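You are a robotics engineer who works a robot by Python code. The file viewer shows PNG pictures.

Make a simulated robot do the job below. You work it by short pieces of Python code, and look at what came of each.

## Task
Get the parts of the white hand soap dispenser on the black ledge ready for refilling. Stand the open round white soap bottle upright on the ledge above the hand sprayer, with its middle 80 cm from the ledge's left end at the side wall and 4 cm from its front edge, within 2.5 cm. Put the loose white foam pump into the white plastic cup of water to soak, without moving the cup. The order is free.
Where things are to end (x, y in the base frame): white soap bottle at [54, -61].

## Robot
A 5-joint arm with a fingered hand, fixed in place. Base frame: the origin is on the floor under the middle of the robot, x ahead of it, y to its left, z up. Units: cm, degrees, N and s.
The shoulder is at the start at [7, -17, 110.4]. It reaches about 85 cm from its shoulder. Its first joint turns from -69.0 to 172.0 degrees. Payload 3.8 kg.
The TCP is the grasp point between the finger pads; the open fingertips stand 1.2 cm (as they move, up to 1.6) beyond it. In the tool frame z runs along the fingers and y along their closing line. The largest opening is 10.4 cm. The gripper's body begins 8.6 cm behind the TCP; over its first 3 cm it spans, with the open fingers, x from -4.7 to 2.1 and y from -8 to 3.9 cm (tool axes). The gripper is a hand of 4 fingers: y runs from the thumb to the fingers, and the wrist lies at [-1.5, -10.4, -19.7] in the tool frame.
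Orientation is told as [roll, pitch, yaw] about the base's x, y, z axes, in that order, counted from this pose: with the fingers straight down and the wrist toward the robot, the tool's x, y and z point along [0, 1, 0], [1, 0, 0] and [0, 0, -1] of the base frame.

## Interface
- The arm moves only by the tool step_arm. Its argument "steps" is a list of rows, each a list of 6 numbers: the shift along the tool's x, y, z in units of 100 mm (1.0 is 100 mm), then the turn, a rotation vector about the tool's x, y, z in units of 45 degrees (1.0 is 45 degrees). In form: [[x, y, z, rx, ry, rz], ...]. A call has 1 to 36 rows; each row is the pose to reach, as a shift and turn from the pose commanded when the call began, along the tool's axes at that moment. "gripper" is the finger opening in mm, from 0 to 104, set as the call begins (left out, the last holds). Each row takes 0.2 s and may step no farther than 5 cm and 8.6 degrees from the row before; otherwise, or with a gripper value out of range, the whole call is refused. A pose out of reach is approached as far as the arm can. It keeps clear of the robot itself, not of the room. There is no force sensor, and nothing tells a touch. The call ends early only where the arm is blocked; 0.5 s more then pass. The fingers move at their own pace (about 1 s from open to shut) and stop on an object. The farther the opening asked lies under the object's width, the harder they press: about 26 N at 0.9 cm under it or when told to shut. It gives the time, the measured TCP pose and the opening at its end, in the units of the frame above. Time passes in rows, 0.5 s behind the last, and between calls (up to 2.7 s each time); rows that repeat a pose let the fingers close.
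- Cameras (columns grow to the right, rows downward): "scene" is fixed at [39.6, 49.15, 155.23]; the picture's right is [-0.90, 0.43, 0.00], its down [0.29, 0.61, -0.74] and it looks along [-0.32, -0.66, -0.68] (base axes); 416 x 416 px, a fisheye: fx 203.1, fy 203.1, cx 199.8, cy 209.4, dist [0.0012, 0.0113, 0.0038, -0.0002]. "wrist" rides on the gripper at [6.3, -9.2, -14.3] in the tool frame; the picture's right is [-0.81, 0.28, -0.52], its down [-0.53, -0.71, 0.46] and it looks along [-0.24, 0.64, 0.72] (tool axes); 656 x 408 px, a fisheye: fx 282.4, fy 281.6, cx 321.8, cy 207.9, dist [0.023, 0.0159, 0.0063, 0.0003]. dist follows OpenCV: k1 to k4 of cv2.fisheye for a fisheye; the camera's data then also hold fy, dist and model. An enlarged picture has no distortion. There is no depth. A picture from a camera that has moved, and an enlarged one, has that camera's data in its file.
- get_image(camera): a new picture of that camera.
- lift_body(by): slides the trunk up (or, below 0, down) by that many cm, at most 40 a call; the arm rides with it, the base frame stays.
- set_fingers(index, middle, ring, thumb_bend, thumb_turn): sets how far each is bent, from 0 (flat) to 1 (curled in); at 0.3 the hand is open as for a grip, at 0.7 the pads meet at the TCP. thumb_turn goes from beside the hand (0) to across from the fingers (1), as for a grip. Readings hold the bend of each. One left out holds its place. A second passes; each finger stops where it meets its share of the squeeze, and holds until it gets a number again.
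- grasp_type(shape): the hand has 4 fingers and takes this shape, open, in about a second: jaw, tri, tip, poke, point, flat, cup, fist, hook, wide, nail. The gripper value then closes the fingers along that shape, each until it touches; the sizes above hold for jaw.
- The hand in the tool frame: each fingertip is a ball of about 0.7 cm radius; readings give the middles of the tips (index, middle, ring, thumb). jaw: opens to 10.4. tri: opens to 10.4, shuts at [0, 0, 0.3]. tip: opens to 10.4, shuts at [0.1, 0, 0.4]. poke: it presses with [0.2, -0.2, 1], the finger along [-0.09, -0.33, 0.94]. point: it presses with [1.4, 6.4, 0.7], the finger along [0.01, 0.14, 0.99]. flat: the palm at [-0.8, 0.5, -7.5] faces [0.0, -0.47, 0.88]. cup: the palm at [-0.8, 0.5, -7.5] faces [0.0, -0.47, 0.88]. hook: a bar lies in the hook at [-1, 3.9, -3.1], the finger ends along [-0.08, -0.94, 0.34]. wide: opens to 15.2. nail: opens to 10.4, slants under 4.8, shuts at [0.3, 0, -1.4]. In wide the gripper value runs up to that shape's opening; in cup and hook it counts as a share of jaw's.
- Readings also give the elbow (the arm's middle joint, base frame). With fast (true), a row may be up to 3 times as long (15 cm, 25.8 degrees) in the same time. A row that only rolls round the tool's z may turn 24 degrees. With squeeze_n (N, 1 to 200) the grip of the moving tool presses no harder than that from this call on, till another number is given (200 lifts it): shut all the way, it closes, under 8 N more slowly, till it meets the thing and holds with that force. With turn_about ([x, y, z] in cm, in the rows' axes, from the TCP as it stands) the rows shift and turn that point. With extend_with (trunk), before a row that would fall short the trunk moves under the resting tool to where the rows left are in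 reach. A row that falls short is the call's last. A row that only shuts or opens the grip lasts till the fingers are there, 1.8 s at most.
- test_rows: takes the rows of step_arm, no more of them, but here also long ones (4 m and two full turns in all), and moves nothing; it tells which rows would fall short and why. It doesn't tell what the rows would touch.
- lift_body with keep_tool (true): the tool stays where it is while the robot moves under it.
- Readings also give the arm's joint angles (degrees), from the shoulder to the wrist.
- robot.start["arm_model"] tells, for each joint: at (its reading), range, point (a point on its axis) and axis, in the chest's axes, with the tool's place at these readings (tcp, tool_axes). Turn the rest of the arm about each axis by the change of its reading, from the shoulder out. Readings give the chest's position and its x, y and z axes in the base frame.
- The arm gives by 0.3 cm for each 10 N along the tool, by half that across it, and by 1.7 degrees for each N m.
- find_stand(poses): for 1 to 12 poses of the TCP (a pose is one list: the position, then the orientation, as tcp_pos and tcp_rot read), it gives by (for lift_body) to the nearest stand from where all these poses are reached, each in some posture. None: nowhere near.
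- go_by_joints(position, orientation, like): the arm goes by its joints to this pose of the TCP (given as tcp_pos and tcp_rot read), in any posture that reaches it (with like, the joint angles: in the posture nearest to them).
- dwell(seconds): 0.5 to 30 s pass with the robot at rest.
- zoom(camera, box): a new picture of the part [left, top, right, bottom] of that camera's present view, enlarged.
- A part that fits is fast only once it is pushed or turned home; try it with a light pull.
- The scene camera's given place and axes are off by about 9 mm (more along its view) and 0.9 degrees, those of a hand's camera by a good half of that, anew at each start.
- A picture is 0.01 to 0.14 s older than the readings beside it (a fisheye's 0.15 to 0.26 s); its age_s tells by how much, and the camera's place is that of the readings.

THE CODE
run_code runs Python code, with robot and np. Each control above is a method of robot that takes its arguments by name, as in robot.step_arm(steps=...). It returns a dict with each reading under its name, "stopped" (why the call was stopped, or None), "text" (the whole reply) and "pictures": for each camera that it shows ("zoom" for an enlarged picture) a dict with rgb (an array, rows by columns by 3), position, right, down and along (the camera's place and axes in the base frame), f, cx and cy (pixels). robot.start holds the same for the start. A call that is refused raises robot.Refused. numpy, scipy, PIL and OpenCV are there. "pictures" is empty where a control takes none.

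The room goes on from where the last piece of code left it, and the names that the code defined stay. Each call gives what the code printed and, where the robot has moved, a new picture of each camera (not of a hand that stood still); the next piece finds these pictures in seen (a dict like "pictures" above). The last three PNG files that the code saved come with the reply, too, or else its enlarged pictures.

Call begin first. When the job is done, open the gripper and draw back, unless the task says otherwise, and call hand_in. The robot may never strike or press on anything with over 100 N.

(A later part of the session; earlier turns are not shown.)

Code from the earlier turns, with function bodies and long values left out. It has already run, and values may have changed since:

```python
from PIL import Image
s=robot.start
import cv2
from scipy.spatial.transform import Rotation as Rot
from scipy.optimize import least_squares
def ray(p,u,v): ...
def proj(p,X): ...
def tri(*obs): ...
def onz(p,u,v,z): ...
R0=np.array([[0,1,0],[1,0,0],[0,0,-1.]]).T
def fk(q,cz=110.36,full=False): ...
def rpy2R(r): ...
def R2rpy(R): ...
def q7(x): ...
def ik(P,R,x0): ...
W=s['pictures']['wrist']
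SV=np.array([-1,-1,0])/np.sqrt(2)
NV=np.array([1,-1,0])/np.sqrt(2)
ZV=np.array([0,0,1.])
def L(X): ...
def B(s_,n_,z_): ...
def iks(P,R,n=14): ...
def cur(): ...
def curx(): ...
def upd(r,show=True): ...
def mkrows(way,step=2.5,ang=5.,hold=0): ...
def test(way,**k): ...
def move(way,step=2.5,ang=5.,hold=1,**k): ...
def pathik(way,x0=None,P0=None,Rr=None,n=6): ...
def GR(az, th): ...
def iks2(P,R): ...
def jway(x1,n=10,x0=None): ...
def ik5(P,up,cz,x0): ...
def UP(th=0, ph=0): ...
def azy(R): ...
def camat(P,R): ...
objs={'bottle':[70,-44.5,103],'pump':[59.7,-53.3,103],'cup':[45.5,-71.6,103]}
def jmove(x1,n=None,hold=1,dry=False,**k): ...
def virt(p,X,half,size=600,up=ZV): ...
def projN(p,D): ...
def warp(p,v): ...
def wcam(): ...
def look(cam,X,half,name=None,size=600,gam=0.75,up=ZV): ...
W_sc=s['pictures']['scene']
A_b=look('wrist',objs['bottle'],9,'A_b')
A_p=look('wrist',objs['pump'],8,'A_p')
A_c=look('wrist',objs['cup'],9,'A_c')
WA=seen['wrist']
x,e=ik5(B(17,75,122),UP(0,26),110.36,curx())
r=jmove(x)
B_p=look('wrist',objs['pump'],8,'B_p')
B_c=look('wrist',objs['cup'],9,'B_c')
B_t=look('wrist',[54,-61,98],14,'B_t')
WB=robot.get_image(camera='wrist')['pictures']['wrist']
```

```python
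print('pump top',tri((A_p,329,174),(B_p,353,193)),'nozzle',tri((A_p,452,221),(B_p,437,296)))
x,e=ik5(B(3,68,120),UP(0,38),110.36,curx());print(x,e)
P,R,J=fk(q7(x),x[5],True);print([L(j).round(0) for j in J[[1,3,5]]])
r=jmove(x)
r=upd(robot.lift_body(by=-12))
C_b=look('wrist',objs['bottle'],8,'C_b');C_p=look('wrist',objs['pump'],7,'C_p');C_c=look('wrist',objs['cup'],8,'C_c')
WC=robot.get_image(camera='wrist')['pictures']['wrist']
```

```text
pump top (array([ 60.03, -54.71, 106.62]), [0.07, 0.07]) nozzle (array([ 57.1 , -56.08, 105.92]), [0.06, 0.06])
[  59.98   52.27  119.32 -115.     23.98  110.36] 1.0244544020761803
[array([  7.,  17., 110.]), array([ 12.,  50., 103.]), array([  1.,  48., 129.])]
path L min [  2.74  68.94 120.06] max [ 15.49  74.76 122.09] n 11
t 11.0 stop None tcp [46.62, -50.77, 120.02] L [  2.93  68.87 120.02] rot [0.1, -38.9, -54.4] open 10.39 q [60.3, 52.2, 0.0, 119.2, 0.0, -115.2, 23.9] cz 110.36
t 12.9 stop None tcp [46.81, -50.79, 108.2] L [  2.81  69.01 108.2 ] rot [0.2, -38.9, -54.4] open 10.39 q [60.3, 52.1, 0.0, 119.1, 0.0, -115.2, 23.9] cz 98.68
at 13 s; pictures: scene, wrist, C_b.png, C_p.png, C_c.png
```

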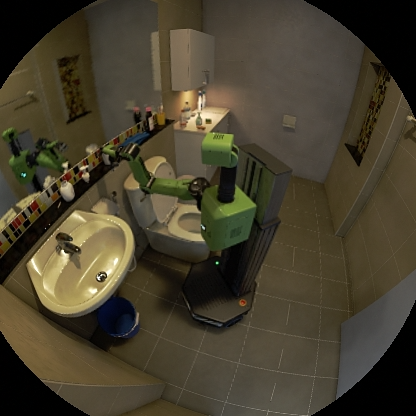

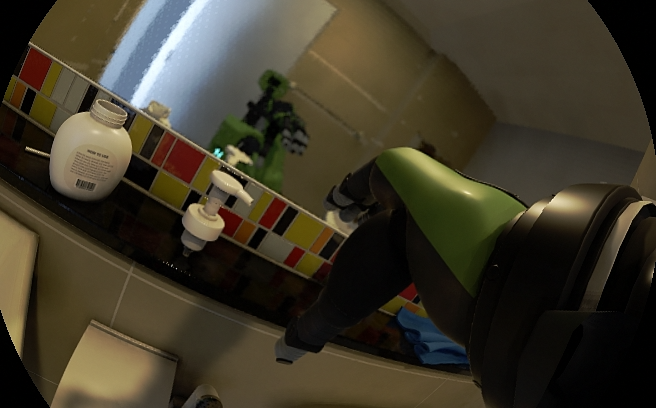

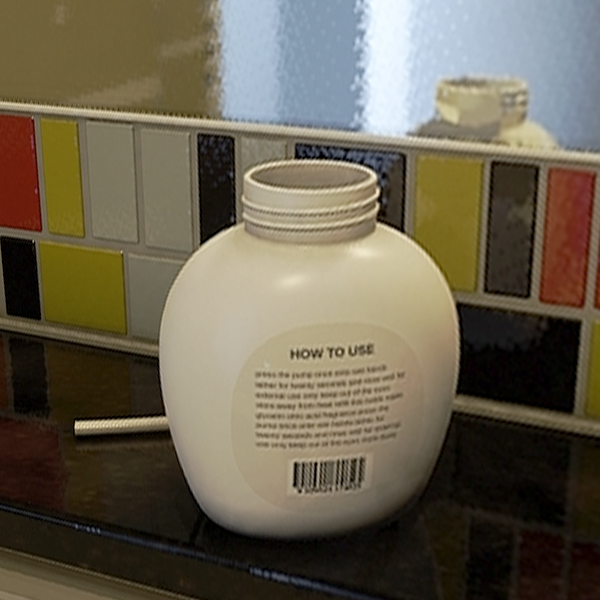

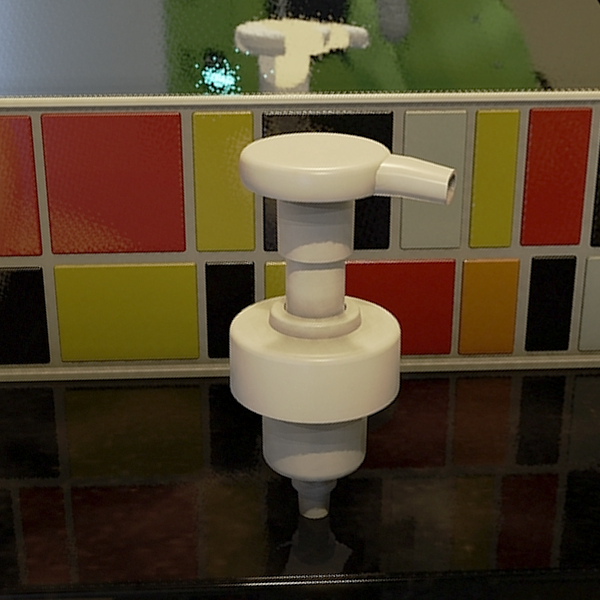

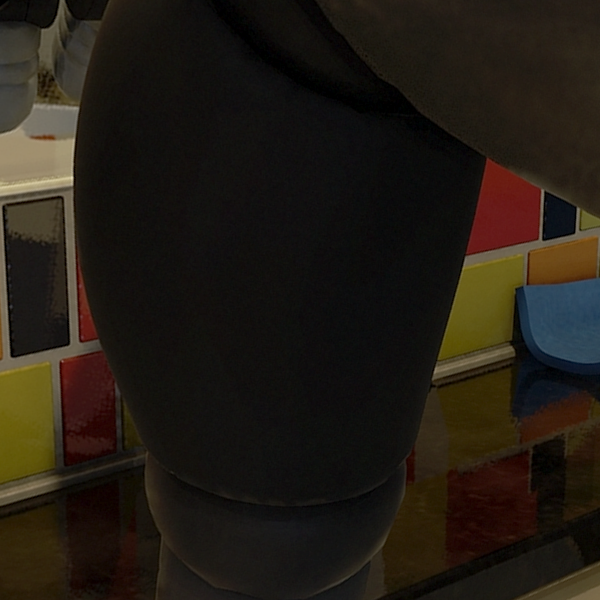

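```python
r=upd(robot.dwell(seconds=1))
C_b=look('wrist',objs['bottle'],8);C_p=look('wrist',objs['pump'],7)
WC=robot.get_image(camera='wrist')['pictures']['wrist']
print({k:v for k,v in WC.items() if k!='rgb'}); c=wcam();print({k:c[k] for k in('position','right','down','along')})
VIEWS={'A':dict(p=A_p,b=A_b,c=A_c,w=WA,tool=A_p['tool']),'B':dict(p=B_p,c=B_c,t=B_t,w=WB,tool=B_p['tool']),'C':dict(p=C_p,b=C_b,w=WC,tool=cur())}
r=upd(robot.lift_body(by=12));r=upd(robot.dwell(seconds=1))
for (sv,nv,zv,th,ph) in [(-6,72,121,35,20),(-6,72,121,55,10),(-2,72,121,-25,25),(-8,74,122,-30,10),(-10,76,120,0,5),(4,74,120,45,10)]:
    x,e=ik5(B(sv,nv,zv),UP(th,ph),110.36,curx())
    P,R,J=fk(q7(x),x[5],True);c=camat(P,R)
    print((sv,nv,zv,th,ph),x.round(0),round(e,2),'az',round(azy(R)),'cam',L(c['position']).round(0),{k:proj(c,v).round(0).tolist() for k,v in objs.items()})
```

```text
t 13.9 stop None tcp [46.83, -50.8, 108.15] L [  2.81  69.03 108.15] rot [0.1, -38.9, -54.4] open 10.39 q [60.2, 52.2, 0.0, 119.2, 0.0, -115.2, 24.0] cz 98.68
{'position': array([ 42.5 , -33.89, 113.45]), 'right': array([-0.72, -0.38,  0.57]), 'down': array([-0.59, -0.09, -0.8 ]), 'along': array([ 0.36, -0.92, -0.16]), 'f': 282.4, 'cx': 321.8, 'cy': 207.9, 'fy': 281.6, 'dist': array([0.02, 0.02, 0.01, 0.  ]), 'model': 'fisheye', 'age_s': 0.2}
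{'position': array([ 42.53, -34.02, 113.51]), 'right': array([-0.72, -0.38,  0.58]), 'down': array([-0.58, -0.09, -0.8 ]), 'along': array([ 0.36, -0.91, -0.16])}
t 15.8 stop None tcp [46.81, -50.78, 120.01] L [  2.81  69.01 120.01] rot [0.1, -38.9, -54.4] open 10.39 q [60.2, 52.2, 0.0, 119.3, 0.0, -115.3, 24.0] cz 110.57
t 16.8 stop None tcp [46.68, -50.67, 120.18] L [  2.82  68.84 120.18] rot [0.1, -38.9, -54.4] open 10.39 q [60.3, 52.2, 0.0, 119.3, 0.0, -115.3, 23.9] cz 110.58
(-6, 72, 121, 35, 20) [  70.   40.  105. -114.   50.  110.] 0.0 az -74 cam [-10.  58. 132.] {'bottle': [205.0, 335.0], 'pump': [313.0, 332.0], 'cup': [452.0, 289.0]}
(-6, 72, 121, 55, 10) [  64.   42.  111. -112.   78.  110.] 0.0 az -90 cam [ -8.  58. 133.] {'bottle': [258.0, 367.0], 'pump': [354.0, 323.0], 'cup': [469.0, 226.0]}
(-2, 72, 121, -25, 25) [  73.   40.  102. -113.  -13.  110.] 0.0 az -22 cam [ -8.  56. 126.] {'bottle': [130.0, 175.0], 'pump': [185.0, 277.0], 'cup': [298.0, 391.0]}
(-8, 74, 122, -30, 10) [  85.   30.   81. -112.  -34.  110.] 0.0 az -2 cam [-10.  58. 129.] {'bottle': [188.0, 194.0], 'pump': [206.0, 305.0], 'cup': [273.0, 443.0]}
(-10, 76, 120, 0, 5) [  93.   30.   60. -110.   -2.  110.] 0.0 az -28 cam [-13.  64. 133.] {'bottle': [219.0, 243.0], 'pump': [294.0, 326.0], 'cup': [417.0, 400.0]}
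(4, 74, 120, 45, 10) [  65.   52.  103. -115.   73.  110.] 0.84 az -99 cam [ -2.  63. 133.] {'bottle': [158.0, 426.0], 'pump': [260.0, 379.0], 'cup': [393.0, 265.0]}
at 17 s; pictures: scene, wrist, 041_zoom.png, 042_zoom.png
```

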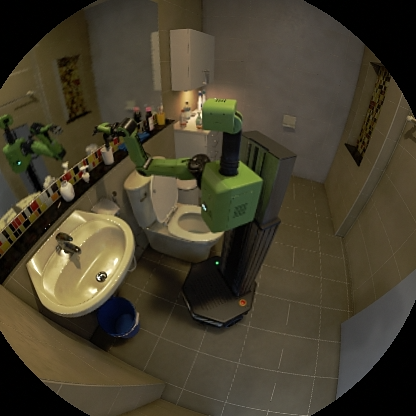

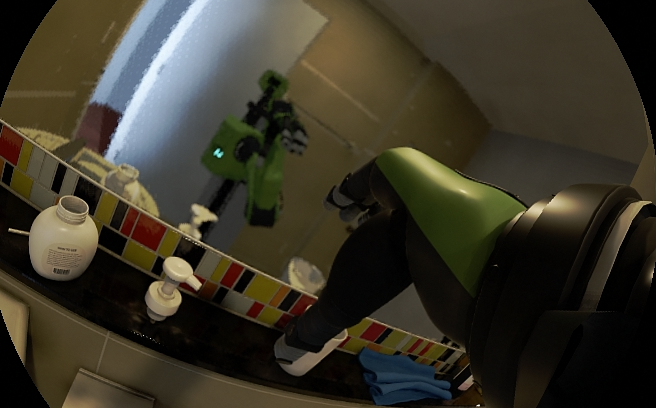

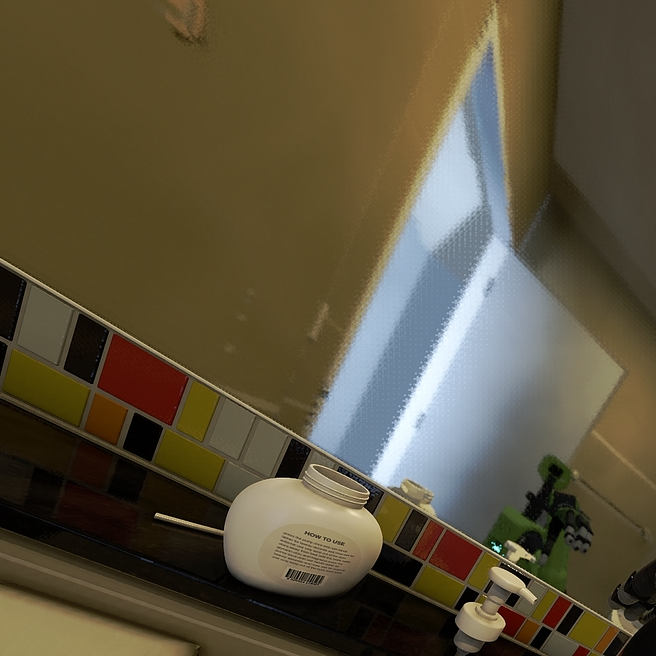

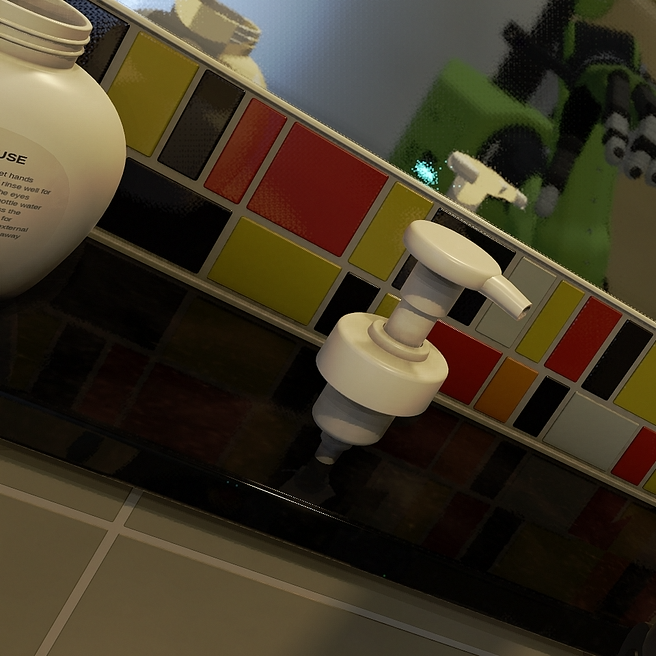

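```python
CAMR=np.array([R0.T@W[k] for k in('right','down','along')]);CAMP=R0.T@(W['position']-np.array(s['tcp_pos']));print(CAMR,CAMP)
CAMP=np.array([6.3,-9.2,-14.3])
def grab(key):
    upd(robot.dwell(seconds=0.8))
    d=dict(tool=cur(),x=curx());d['w']=robot.get_image(camera='wrist')['pictures']['wrist']
    for k,X,h in(('b',[70.5,-45.5,102],8),('p',[60,-54.7,102],7),('c',[45.8,-71.5,103],8)):
        u,v=proj(wcam(),X)
        if 20<u<500 and 20<v<400: d[k]=look('wrist',X,h)
    VIEWS[key]=d;return d
for key,(sv,nv,zv,th,ph) in zip('DEFGH',[(-2,72,121,-25,25),(-8,74,122,-30,10),(-10,76,120,0,5),(-6,72,121,30,20),(-9,72,122,52,10)]):
    x,e=ik5(B(sv,nv,zv),UP(th,ph),curx()[5],curx());print(key,x,e)
    r=jmove(x)
    if r is None or r['stopped']: break
    grab(key)
def sheet(ims,name,n=3,sz=None):
    ims=[np.asarray(Image.fromarray(i).resize((sz,sz),Image.LANCZOS)) if sz else i for i in ims]
    while len(ims)%n: ims.append(np.zeros_like(ims[0]))
    Image.fromarray(np.vstack([np.hstack(ims[i:i+n]) for i in range(0,len(ims),n)])).save(name+'.png')
sheet([VIEWS[k]['p']['rgb'] for k in 'CDEFGH'],'pumps',3,400);sheet([VIEWS[k]['b']['rgb'] for k in 'CDEFGH'],'bottles',3,400)
```

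```text
[[-0.81  0.28 -0.52]
 [-0.53 -0.71  0.45]
 [-0.24  0.64  0.72]] [  6.31  -9.2  -14.26]
D [  72.61   39.73  102.3  -112.92  -12.67  110.58] 3.333515063985739e-07
path L min [ -2.05  69.2  120.15] max [  2.51  72.1  120.93] n 11
t 19.4 stop None tcp [52.54, -49.42, 120.87] L [ -2.21  72.1  120.87] rot [-25.0, -25.0, -21.5] open 10.39 q [72.6, 39.6, 0.0, 102.3, 0.0, -112.9, -12.8] cz 110.58
t 20.2 stop None tcp [52.55, -49.44, 120.86] L [ -2.2   72.12 120.86] rot [-25.0, -25.0, -21.5] open 10.39 q [72.6, 39.7, 0.0, 102.3, 0.0, -112.9, -12.7] cz 110.58
E [  84.67   30.12   81.69 -112.34  -33.78  110.58] 5.339406421407566e-07
path L min [ -8.17  72.57 120.92] max [ -2.89  74.12 121.86] n 7
t 22.0 stop None tcp [58.12, -46.78, 121.99] L [ -8.02  74.18 121.99] rot [-30.1, -10.1, -2.6] open 10.39 q [84.7, 30.2, 0.0, 81.7, 0.0, -112.3, -33.9] cz 110.58
t 22.8 stop None tcp [58.13, -46.79, 121.99] L [ -8.02  74.19 121.99] rot [-30.1, -10.1, -2.7] open 10.39 q [84.6, 30.2, 0.0, 81.8, 0.0, -112.2, -33.8] cz 110.58
F [  92.75   29.97   60.16 -110.57   -2.04  110.58] 5.444872819285334e-07
path L min [-10.08  74.45 119.96] max [ -8.2   76.14 121.77] n 10
t 25.3 stop None tcp [61.17, -46.78, 119.85] L [-10.18  76.33 119.85] rot [0.0, -5.0, -28.6] open 10.39 q [92.6, 29.9, 0.0, 60.2, 0.0, -110.4, -1.9] cz 110.58
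t 26.1 stop None tcp [61.15, -46.77, 119.87] L [-10.17  76.31 119.87] rot [0.0, -5.1, -28.6] open 10.39 q [92.6, 29.9, 0.0, 60.2, 0.0, -110.4, -1.9] cz 110.58
G [  71.61   38.87  102.65 -115.     44.38  110.58] 0.0953252809273805
path L min [ -9.77  72.34 119.91] max [ -6.08  76.31 120.95] n 14
t 29.3 stop None tcp [55.31, -46.76, 120.9] L [ -6.05  72.17 120.9 ] rot [30.0, -19.9, -69.7] open 10.39 q [71.8, 38.9, 0.0, 102.6, 0.0, -115.2, 44.3] cz 110.58
t 30.1 stop None tcp [55.34, -46.77, 120.91] L [ -6.06  72.2  120.91] rot [29.9, -19.8, -69.5] open 10.39 q [71.9, 38.8, 0.0, 102.5, 0.0, -115.2, 44.1] cz 110.58
H [  68.4    37.24  106.58 -112.02   70.97  110.58] 6.135957475450524e-07
path L min [ -9.05  72.17 121.01] max [ -6.47  72.24 121.82] n 8
t 32.3 stop None tcp [57.49, -44.77, 121.89] L [ -8.99  72.31 121.89] rot [52.0, -10.4, -83.4] open 10.39 q [68.1, 37.3, 0.0, 106.7, 0.0, -111.5, 70.9] cz 110.58
t 33.1 stop None tcp [57.49, -44.77, 121.9] L [ -8.99  72.31 121.9 ] rot [52.0, -10.4, -83.4] open 10.39 q [68.1, 37.3, 0.0, 106.7, 0.0, -111.5, 70.8] cz 110.58
at 33 s; pictures: scene, wrist, pumps.png, bottles.png
```

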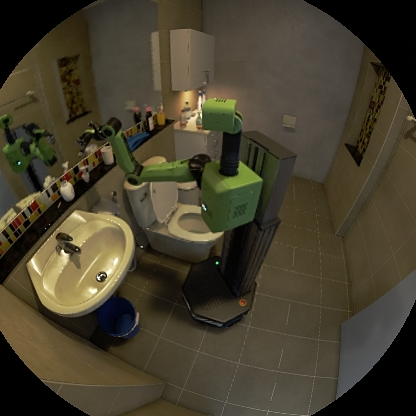

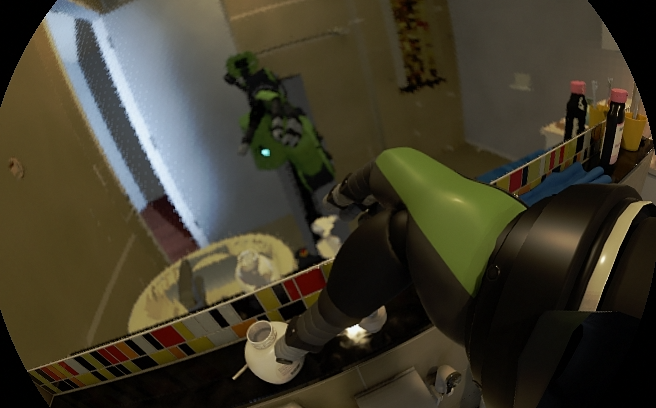

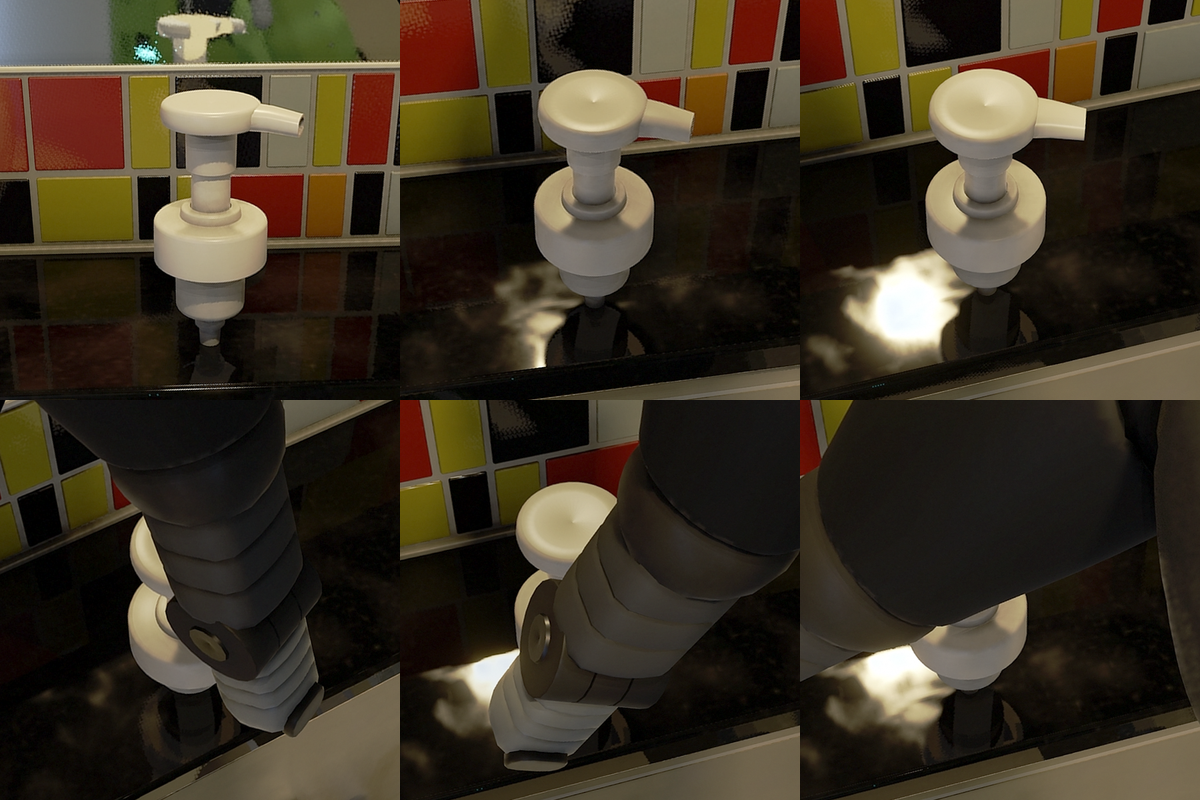

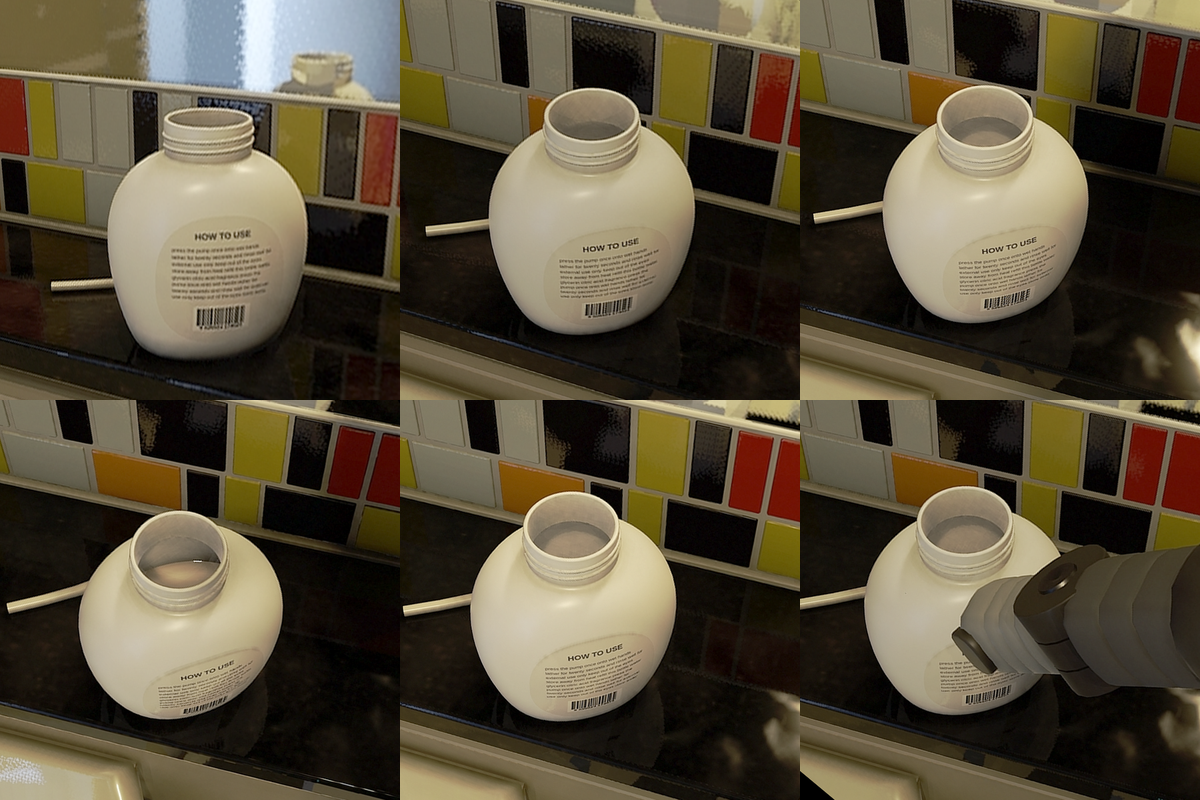

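```python
VIEWS['S']=dict(w=W,tool=(np.array(s['tcp_pos']),rpy2R(s['tcp_rot'])))
for uvA,uvC in (((215,102),(190,257)),((80,105),(48,260)),((345,96),(345,251))):
    pass
X1=tri((A_p,213,102),(B_p,404,85));print(X1,L(X1[0]))
X2=tri((A_p,78,106),(B_p,283,37));print(X2,L(X2[0]))
NW=88.9
PXC=16
ss=np.arange(-60,45,1/PXC);zz=np.arange(106,95.5,-1/PXC)
def ortho(p,nw=None):
    nw=NW if nw is None else nw
    Sg,Zg=np.meshgrid(ss,zz);X=Sg[...,None]*SV+Zg[...,None]*ZV+nw*NV
    mx,my=projN(p,X-p['position'])
    return cv2.remap(p['rgb'],mx.astype('f4'),my.astype('f4'),cv2.INTER_CUBIC)
O={k:ortho(v['w']) for k,v in VIEWS.items()}
Image.fromarray((255*(np.vstack([O[k] for k in 'ABCDEFGHS'])/255.)**0.7).astype('u1')).save('ortho.png')
```

```text
(array([ 68.59, -58.77, 100.72]), [0.07, 0.07]) [ -6.94  90.06 100.72]
(array([ 71.18, -55.31, 101.22]), [0.01, 0.01]) [-11.23  89.44 101.22]
at 33 s; pictures: ortho.png
```

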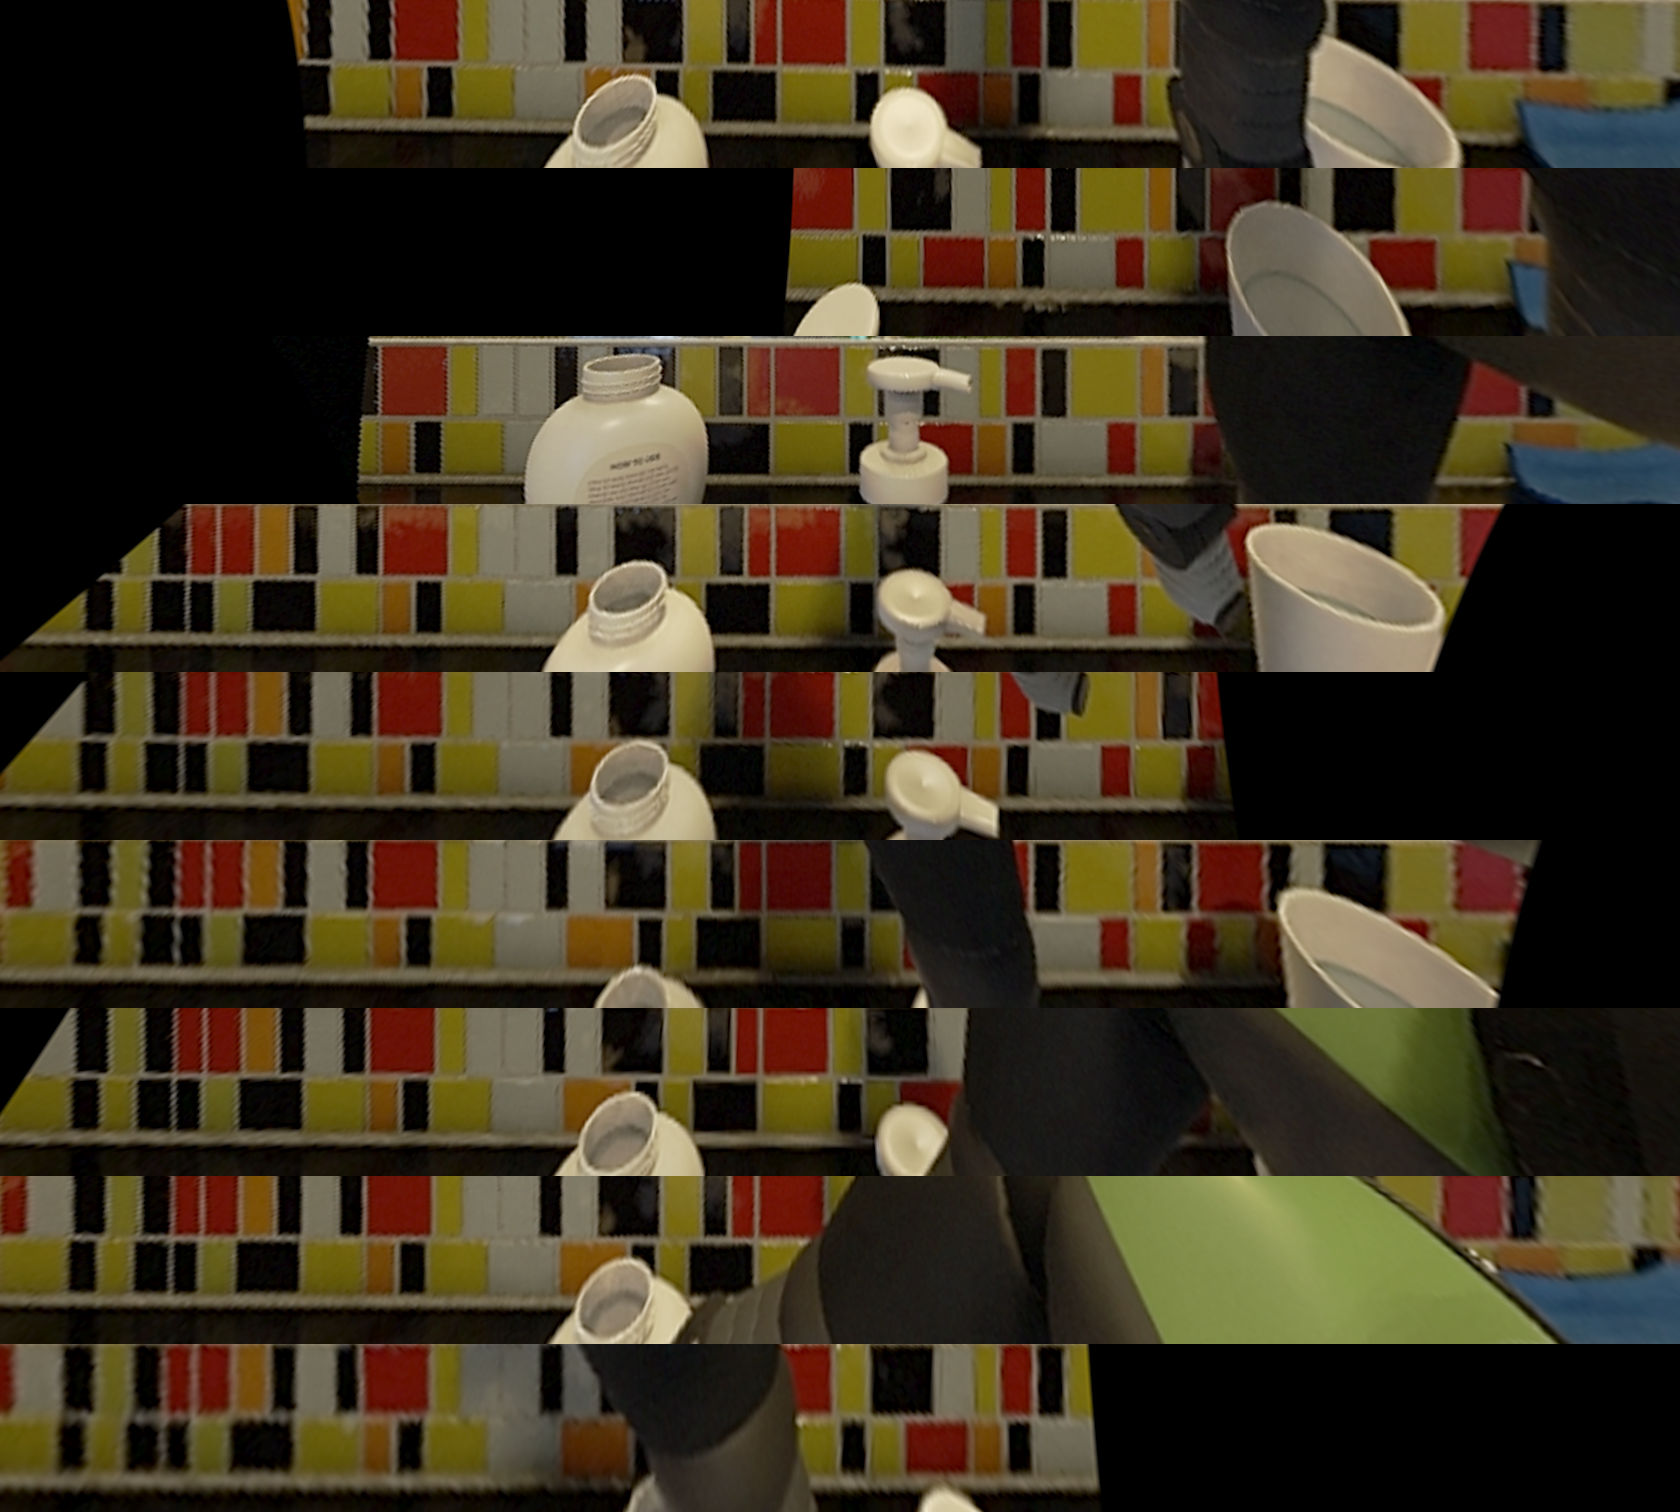

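```python
NW=90.3
zz=np.arange(107,94.5,-1/PXC)
O={k:ortho(v['w']) for k,v in VIEWS.items()}
def prep(im): return cv2.GaussianBlur((im.astype('f4')/255)**0.6,(0,0),1.2)
OP={k:prep(o) for k,o in O.items()}
def midrow(k,col):
    g=OP[k][:,max(0,col-60):col+60].min(2).mean(1);i0=int((107-102)*PXC);i1=int((107-99.3)*PXC);return i0+int(np.argmax(g[i0:i1]))
obs=[];npt=0;H=24
refs=[('D',np.arange(-50,-26,2.5)),('F',np.arange(-24,-7,2.5)),('B',np.arange(-7,15,2.5)),('B',np.arange(25,34,2.5))]
for ref,sl in refs:
    for sv in sl:
        col=int((sv-ss[0])*PXC);row=midrow(ref,col)
        T=OP[ref][row-H:row+H+1,col-H-6:col+H+7];got=[]
        for k in OP:
            r0,c0=max(0,row-H-20),max(0,col-H-6-26)
            Sx=OP[k][r0:row+H+21,c0:col+H+7+26]
            m=cv2.matchTemplate(Sx,T,cv2.TM_CCOEFF_NORMED);j,i=np.unravel_index(np.argmax(m),m.shape)
            if m[j,i]>0.88 and 0<j<m.shape[0]-1 and 0<i<m.shape[1]-1:
                dj=.5*(m[j-1,i]-m[j+1,i])/(m[j-1,i]-2*m[j,i]+m[j+1,i]);di=.5*(m[j,i-1]-m[j,i+1])/(m[j,i-1]-2*m[j,i]+m[j,i+1])
                X=B(ss[0]+(c0+i+di+H+6)/PXC,NW,zz[0]-(r0+j+dj+H)/PXC)
                p=VIEWS[k]['w'];d=X-p['position'];d/=np.linalg.norm(d)
                got.append((k,np.array([d@p['right'],d@p['down'],d@p['along']]),X))
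        if len(got)>=3:
            obs+= [(npt,)+g for g in got];npt+=1
        print(ref,sv,round(zz[row],2),''.join(g[0] for g in got),end=' | ')
keys=list(VIEWS)
def camM(p): 
    M=np.array([p['right'],p['down'],p['along']]).T;u,_,vt=np.linalg.svd(M);return u@vt
def solve(obs,npt,sp=0.08,sr=0.12):
    X0=np.array([np.mean([o[3] for o in obs if o[0]==i],0) for i in range(npt)])
    def f(z):
        he=z[:6];pv=z[6:6+6*len(keys)].reshape(-1,6);Xs=z[6+6*len(keys):].reshape(-1,3);res=[he[:3]/0.5,he[3:]/0.5,(pv[:,:3]/sp).ravel(),(pv[:,3:]/sr).ravel()]
        cams={}
        for k,e in zip(keys,pv):
            p=VIEWS[k]['w'];M=camM(p)
            cams[k]=(p['position']+M@he[:3]+e[:3],Rot.from_rotvec(np.radians(e[3:])).as_matrix()@M@Rot.from_rotvec(np.radians(he[3:])).as_matrix())
        for i,k,d,_ in obs:
            o,M=cams[k];v=M.T@(Xs[i]-o);res.append(np.cross(v/np.linalg.norm(v),d/np.linalg.norm(d))/0.0012)
        return np.concatenate(res)
    o=least_squares(f,np.r_[np.zeros(6+6*len(keys)),X0.ravel()],loss='soft_l1')
    C=np.linalg.inv(o.jac.T@o.jac);return o,np.sqrt(np.diag(C))
o,sd=solve(obs,npt)
print('\nhe',o.x[:6],'sd',sd[:6],'rms',np.sqrt(np.mean(o.fun**2)));print(o.x[6:6+6*len(keys)].reshape(-1,6))
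XS=o.x[6+6*len(keys):].reshape(-1,3);print(np.array([L(x) for x in XS]).T)
```

```text
D -50.0 100.38 DEFGH | D -47.5 100.38 DEFGHS | D -45.0 100.38 DEFGHS | D -42.5 100.38 DEFGHS | D -40.0 100.38 ADEFGHS | D -37.5 100.38 ADEFGHS | D -35.0 100.31 ACDEFGHS | D -32.5 100.31 ACDEFGHS | D -30.0 100.38 ACDEFGHS | D -27.5 100.31 ADEFGHS | F -24.0 99.62 FGHS | F -21.5 99.62 F | F -19.0 99.62 AFH | F -16.5 99.56 ADEFGH | F -14.0 99.62 ADEFGH | F -11.5 99.62 ACDEFGH | F -9.0 99.62 ABCEFG | B -7.0 100.38 ABCDEFGS | B -4.5 100.31 ABEFGS | B -2.0 100.31 BGS | B 0.5 100.31 ABCS | B 3.0 100.19 ABCDES | B 5.5 100.12 ABCDES | B 8.0 100.12 ABCDEF | B 10.5 100.12 ABCDEF | B 13.0 100.25 BCEF | B 25.0 100.12 B | B 27.5 100.12 B | B 30.0 100.12 B | B 32.5 100.12 ABF | 
he [ 0.62 -0.39 -0.97  0.23 -0.23 -0.05] sd [0.14 0.1  0.17 0.11 0.18 0.16] rms 0.33414651689650215
[[ 0.08  0.11 -0.04  0.13 -0.02  0.45]
 [-0.03 -0.01  0.02 -0.02  0.02 -0.04]
 [ 0.01 -0.01 -0.03  0.01  0.03  0.  ]
 [ 0.01  0.02  0.08 -0.05 -0.06  0.04]
 [-0.05 -0.08 -0.04 -0.02  0.11 -0.07]
 [ 0.02  0.02  0.04 -0.02 -0.03 -0.01]
 [-0.02 -0.02 -0.01 -0.    0.01 -0.03]
 [-0.04  0.    0.01  0.01  0.02  0.02]
 [ 0.03 -0.01 -0.02  0.03 -0.07 -0.03]]
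[[-51.52 -48.89 -46.26 -43.72 -41.19 -38.56 -35.92 -33.4  -30.78 -28.26 -24.15 -19.11 -16.62 -14.15 -11.62  -9.16  -7.51  -4.97  -2.41   0.11   2.67   5.19
    7.72  10.25  12.77  32.36]
 [ 90.17  90.13  90.08  90.1   90.14  90.1   90.    90.04  89.94  90.03  90.06  90.03  89.95  90.    90.02  89.99  89.98  90.03  89.98  90.03  89.94  89.94
   90.    89.95  89.96  89.95]
 [100.75 100.79 100.83 100.83 100.8  100.85 100.89 100.87 101.   100.9  100.85 100.92 100.92 100.94 100.92 100.93 100.94 100.87 100.96 100.93 100.93 100.87
  100.8  100.86 101.   100.98]]
at 33 s; pictures: none, as the robot has not moved
```

```python
HE=o.x[:6].copy();PV=dict(zip(keys,o.x[6:6+6*len(keys)].reshape(-1,6)))
def fix(v,base=None,e=None):
    # correct a picture dict v whose raw camera axes are those of base
    base=base if base is not None else v.get('src',v)
    M=camM(base);e=np.zeros(6) if e is None else e
    Mn=Rot.from_rotvec(np.radians(e[3:])).as_matrix()@M@Rot.from_rotvec(np.radians(HE[3:])).as_matrix();Q=Mn@M.T
    q=dict(v);q['position']=base['position']+M@HE[:3]+e[:3]
    for k in('right','down','along'): q[k]=Q@v[k]
    return q
for k in 'ABCDEFGH':
    v=VIEWS[k];print(k,v['p']['src']['position']-v['w']['position'],np.degrees(Rot.from_matrix(camM(v['p']['src'])@camM(v['w']).T).as_rotvec()))
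FV={k:{n:fix(v[n],e=PV[k] if k!='A' else None) for n in 'pbct' if n in v} for k,v in VIEWS.items()}
top=tri((FV['A']['p'],329,174),(FV['B']['p'],353,193),(FV['D']['p'],(593-400)*1.5,101*1.5),(FV['E']['p'],(987-800)*1.5,103*1.5),(FV['G']['p'],(574-400)*1.5,(522-400)*1.5))
print('top',top,L(top[0]))
sheet([VIEWS[k]['p']['rgb'] for k in 'CDEG'],'pumps',2)
sheet([VIEWS[k]['b']['rgb'] for k in 'CDFG'],'bottles',2)
sheet([VIEWS[k]['c']['rgb'] for k in 'ABDF' if 'c' in VIEWS[k]],'cups',2)
```

```text
A [0. 0. 0.] [0. 0. 0.]
B [0. 0. 0.] [0. 0. 0.]
C [0. 0. 0.] [0. 0. 0.]
D [0. 0. 0.] [0. 0. 0.]
E [0. 0. 0.] [0. 0. 0.]
F [0. 0. 0.] [0. 0. 0.]
G [0. 0. 0.] [0. 0. 0.]
H [0. 0. 0.] [0. 0. 0.]
top (array([ 60.07, -54.2 , 107.12]), [0.31, 0.13, 0.12, 0.09, 0.13]) [ -4.15  80.8  107.12]
at 33 s; pictures: pumps.png, bottles.png, cups.png
```

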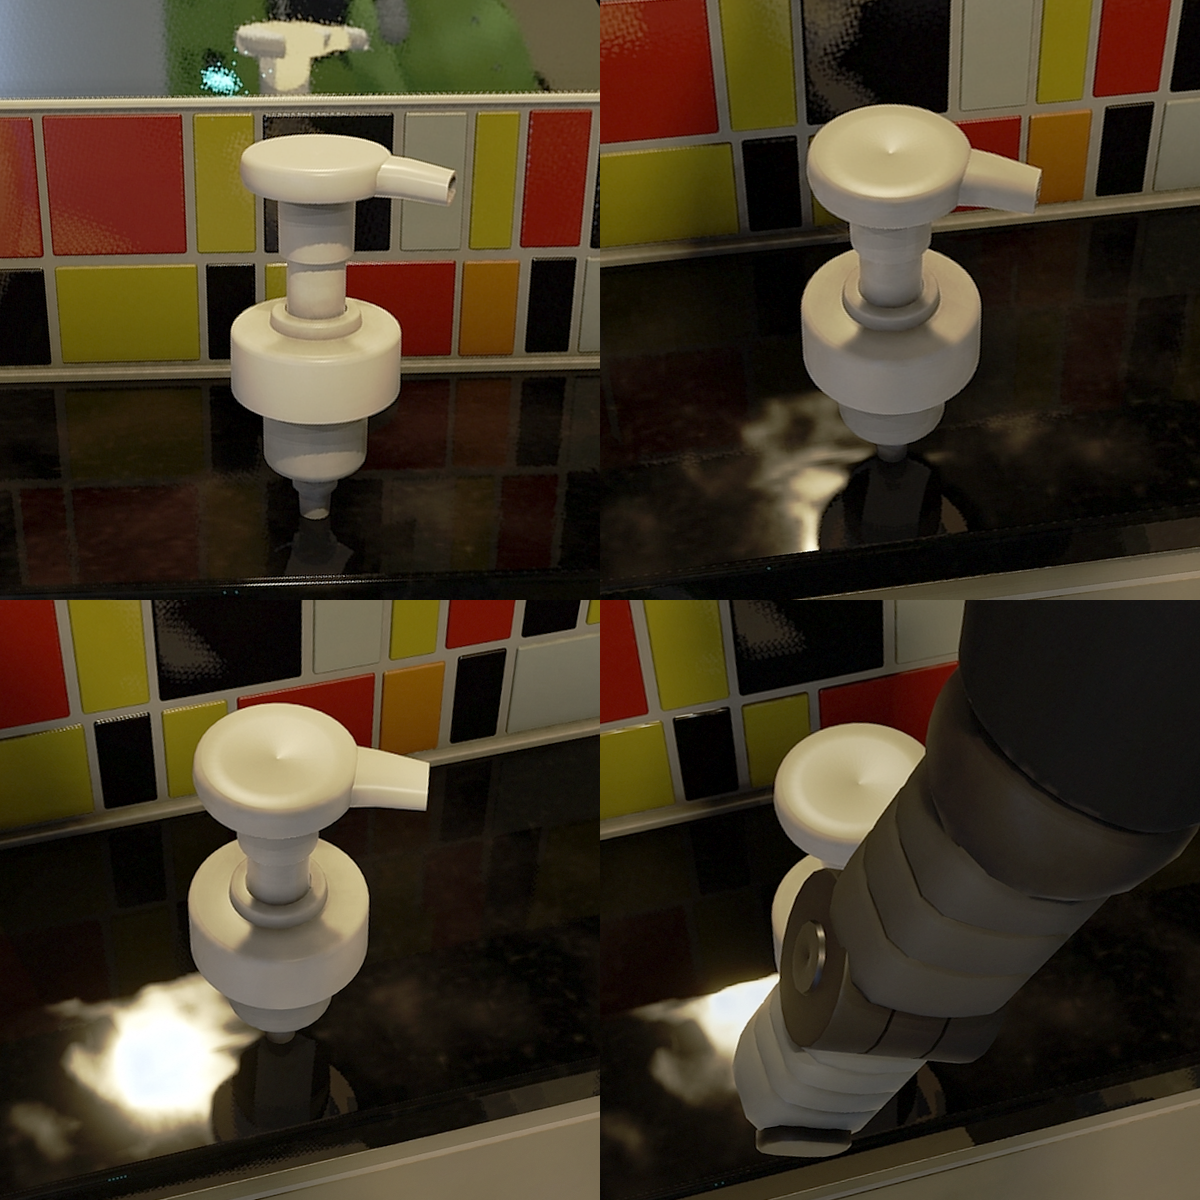

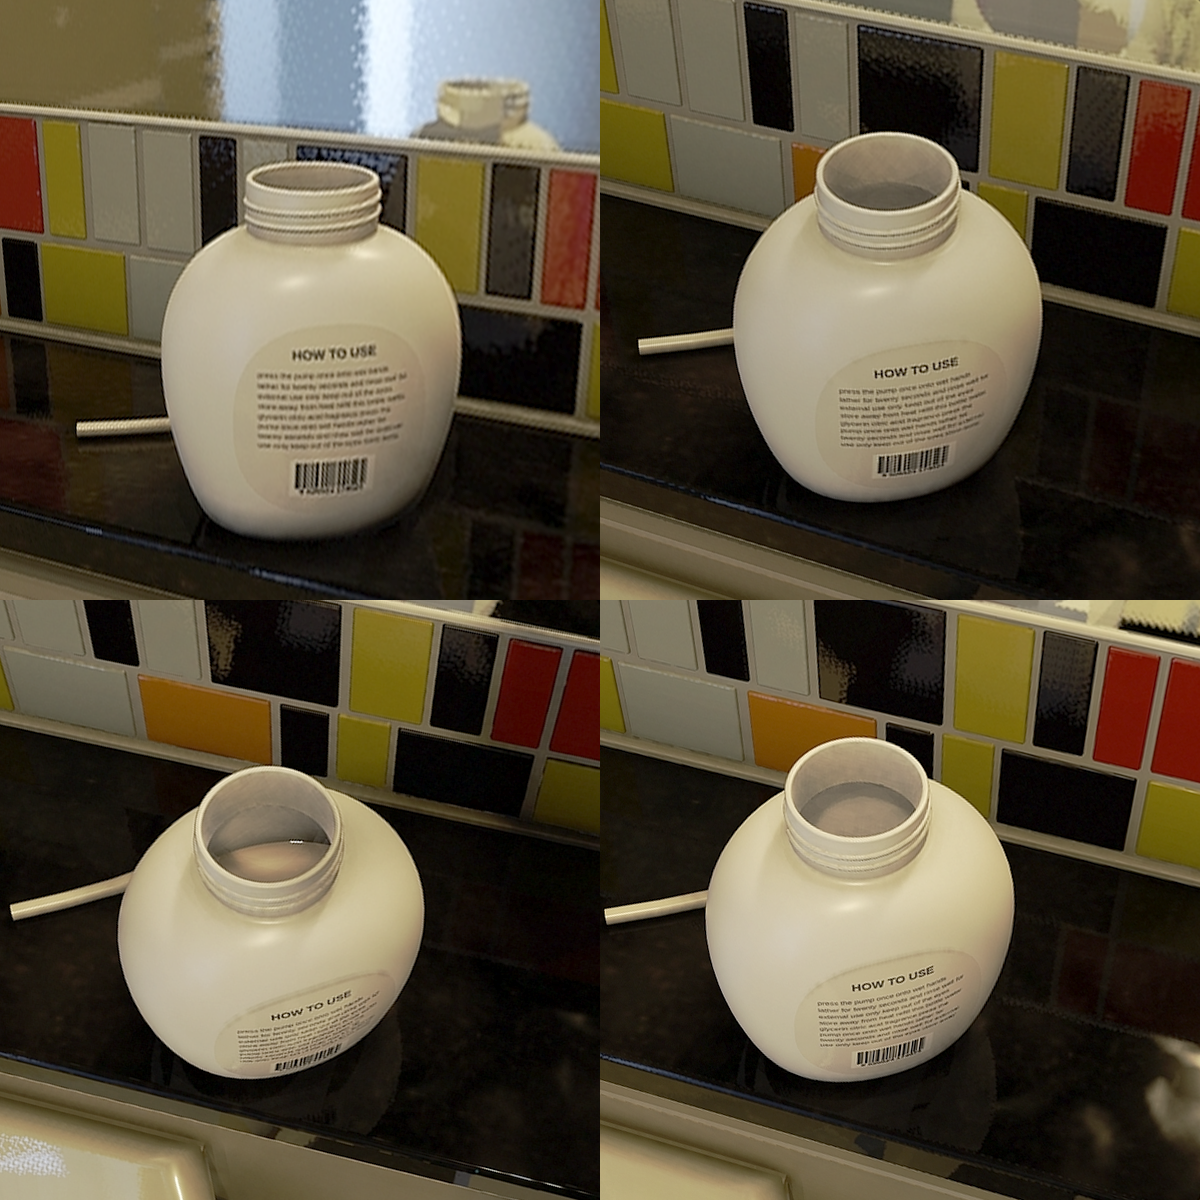

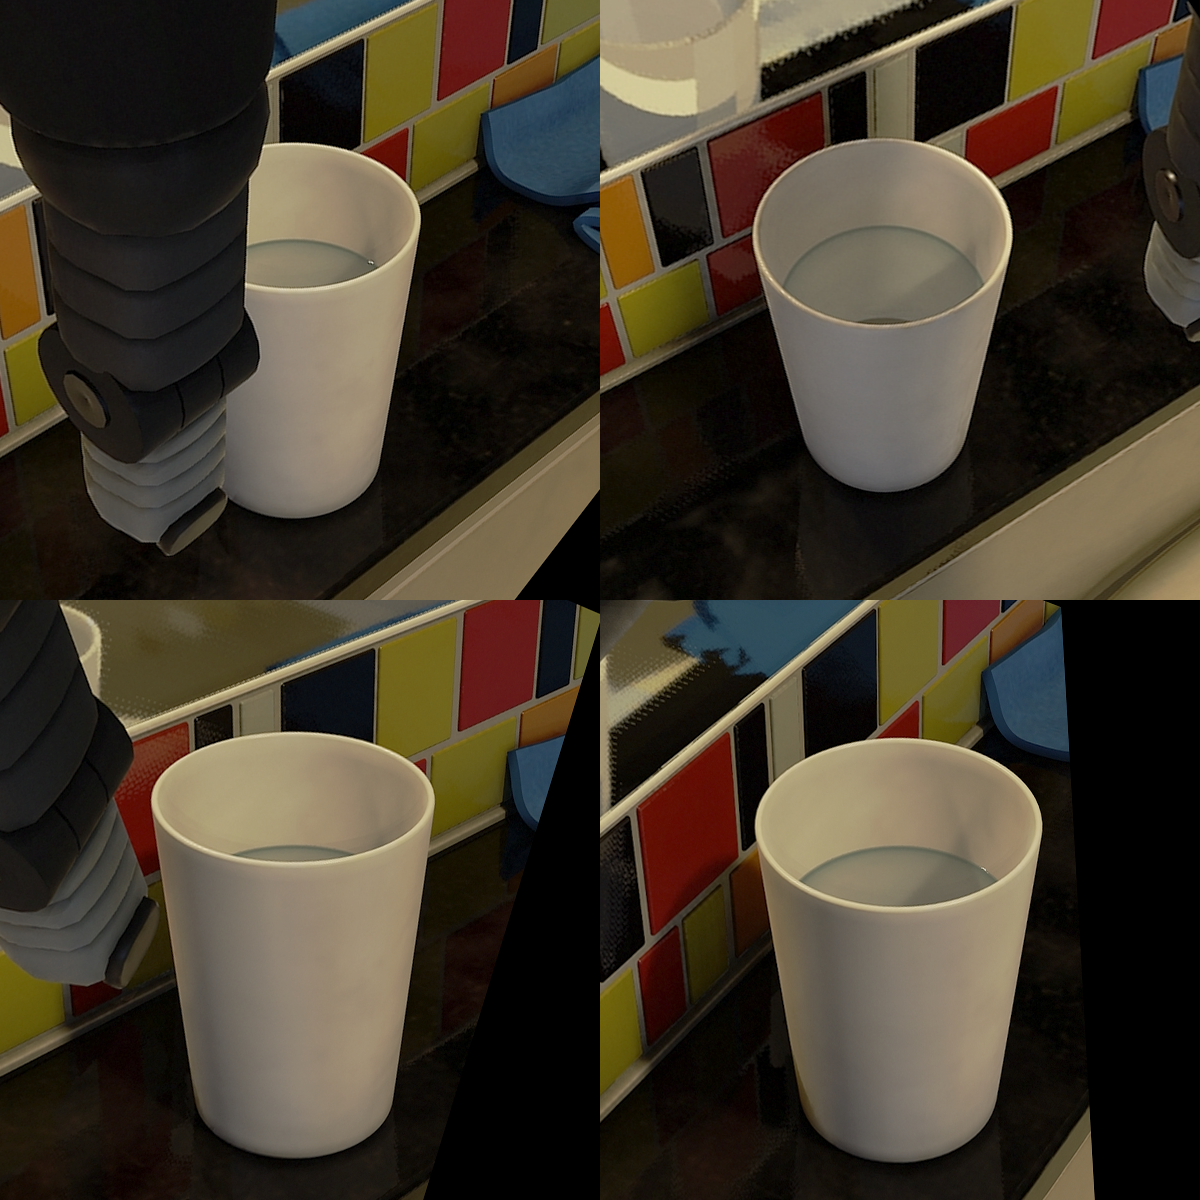

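```python
FV={k:{n:fix(v[n],e=PV[k]) for n in 'pbct' if n in v} for k,v in VIEWS.items()}
ang=np.linspace(0,2*np.pi,181)
def circ(c,r): return np.array(c)+r*np.c_[np.cos(ang),np.sin(ang),0*ang]
def bbox(p,c,r):
    u,v=projN(p,circ(c,r)-p['position']);return np.array([u.min(),u.max(),v.min(),v.max()])
def fitc(obs,x0,fixd=None):
    def f(z):
        z=z.copy()
        if fixd: 
            for i,val in fixd.items(): z[i]=val
        return np.concatenate([(bbox(p,z[:3],z[3])-np.array(b,float))[~np.isnan(np.array(b,float))] for p,b in obs])
    o=least_squares(f,np.array(x0,float));z=o.x
    if fixd:
        for i,val in fixd.items(): z[i]=val
    print('c',z[:3],'L',L(z[:3]),'r',round(z[3],2),'res',o.fun.round(0));return z
N=np.nan
print('cup');cup=fitc([(FV['A']['c'],[N,421,143,293]),(FV['B']['c'],[153,413,138,328]),(FV['D']['c'],[152,435,132,268]),(FV['F']['c'],[155,443,139,313])],[46,-71,108,3.5])
cupb=fitc([(FV['A']['c'],[N,378,N,518]),(FV['B']['c'],[203,365,N,492]),(FV['D']['c'],[194,393,N,559]),(FV['F']['c'],[200,396,N,562])],[46,-71,98,2.8])
print('water');fitc([(FV['A']['c'],[N,N,239,N]),(FV['B']['c'],[N,N,226,N]),(FV['D']['c'],[N,N,246,N]),(FV['F']['c'],[N,N,247,N])],[46,-71,104,3.2],{0:cup[0],1:cup[1],3:3.25})
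print('bottle');bot=fitc([(FV['A']['b'],[264,388,159,246]),(FV['C']['b'],[245,379,161,199]),(FV['D']['b'],[216,359,131,213]),(FV['F']['b'],[195,341,166,288]),(FV['G']['b'],[185,330,137,243])],[70,-45,107,1.8])
print('pump top',tri((FV['A']['p'],329,174),(FV['B']['p'],353,193),(FV['D']['p'],290,152),(FV['E']['p'],280,156),(FV['G']['p'],261,183)))
print('pump tip',tri((FV['C']['p'],315,515),(FV['D']['p'],292,454),(FV['E']['p'],282,435),(FV['A']['p'],323,391)))
print('nozzle',tri((FV['A']['p'],451,221),(FV['B']['p'],437,296),(FV['C']['p'],452,187),(FV['D']['p'],439,190),(FV['E']['p'],429,187)))
print('head');head=fitc([(FV['A']['p'],[259,398,N,N]),(FV['B']['p'],[283,427,N,N]),(FV['C']['p'],[241,391,N,N]),(FV['D']['p'],[207,371,N,N]),(FV['E']['p'],[193,357,N,N])],[60,-54,106.8,1.7],{2:106.8})
print('collar');col=fitc([(FV['A']['p'],[251,402,N,N]),(FV['B']['p'],[274,N,N,N]),(FV['C']['p'],[231,401,N,N]),(FV['D']['p'],[201,382,N,N]),(FV['E']['p'],[189,370,N,N])],[60,-54,102.3,2],{2:102.3})
pC=FV['C']['p'];hn=L(head[:3])[1]
def onn(p,u,v,n):
    o,d=ray(p,u,v);return o+d*(n-o@NV)/(d@NV)
for nm,v,rr in(('head top front',174,1.6),('head bottom front',203,1.7),('stem step',266,.85),('collar top',368,1.9),('collar bottom',424,2),('chamber bottom',482,1.1),('tip',520,.3)):
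    print(nm,L(onn(pC,315,v,hn-rr)))
print('front edge',[L(onz(FV[k][n],u,v,97.6)) for k,n,u,v in(('C','p',300,577),('B','t',320,370),('A','p',330,473),('D','p',170,568))])
```

```text
cup
c [ 45.81 -71.29 106.84] L [ 18.02  82.8  106.84] r 3.69 res [-2. -1. -2. -0.  0. -1.  1. -1.  0.  2.  1.  1.  1. -0. -0.]
c [ 45.86 -71.28  97.03] L [17.97 82.83 97.03] r 2.86 res [-0. -1. -1.  2. -1. -0. -2.  0.  1.  1.  1.]
water
c [ 45.81 -71.29 103.45] L [ 18.02  82.8  103.45] r 3.25 res [-0. -1.  2. -0.]
bottle
c [ 70.81 -44.59 106.74] L [-18.54  81.6  106.74] r 1.8 res [ 0.  0.  1. -2.  2.  2.  2. -4. -1. -1.  2.  4. -3. -1. -0.  1.  0.  0. -2. -2.]
pump top (array([ 60.13, -54.15, 107.09]), [0.05, 0.11, 0.05, 0.08, 0.09])
pump tip (array([ 60.3 , -54.37,  96.69]), [0.03, 0.02, 0.07, 0.06])
nozzle (array([ 57.25, -55.65, 106.3 ]), [0.07, 0.05, 0.06, 0.05, 0.06])
head
c [ 60.28 -54.27 106.8 ] L [ -4.25  81.   106.8 ] r 1.79 res [-2. -1.  2. -1.  0.  0. -0. -0.  0.  2.]
collar
c [ 60.24 -54.28 102.3 ] L [ -4.21  80.98 102.3 ] r 2.16 res [-1. -0.  0.  0.  1.  0. -1.  0.  0.]
head top front [ -4.38  79.4  106.73]
head bottom front [ -4.38  79.3  106.07]
stem step [ -4.32  80.15 104.22]
collar top [ -4.37  79.1  102.  ]
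collar bottom [ -4.37  79.   100.55]
chamber bottom [-4.3  79.9  98.39]
tip [-4.24 80.7  96.75]
front edge [array([-4.85, 76.91, 97.6 ]), array([ 5.73, 77.77, 97.6 ]), array([-4.18, 77.49, 97.6 ]), array([-7.76, 77.23, 97.6 ])]
at 33 s; pictures: none, as the robot has not moved
```

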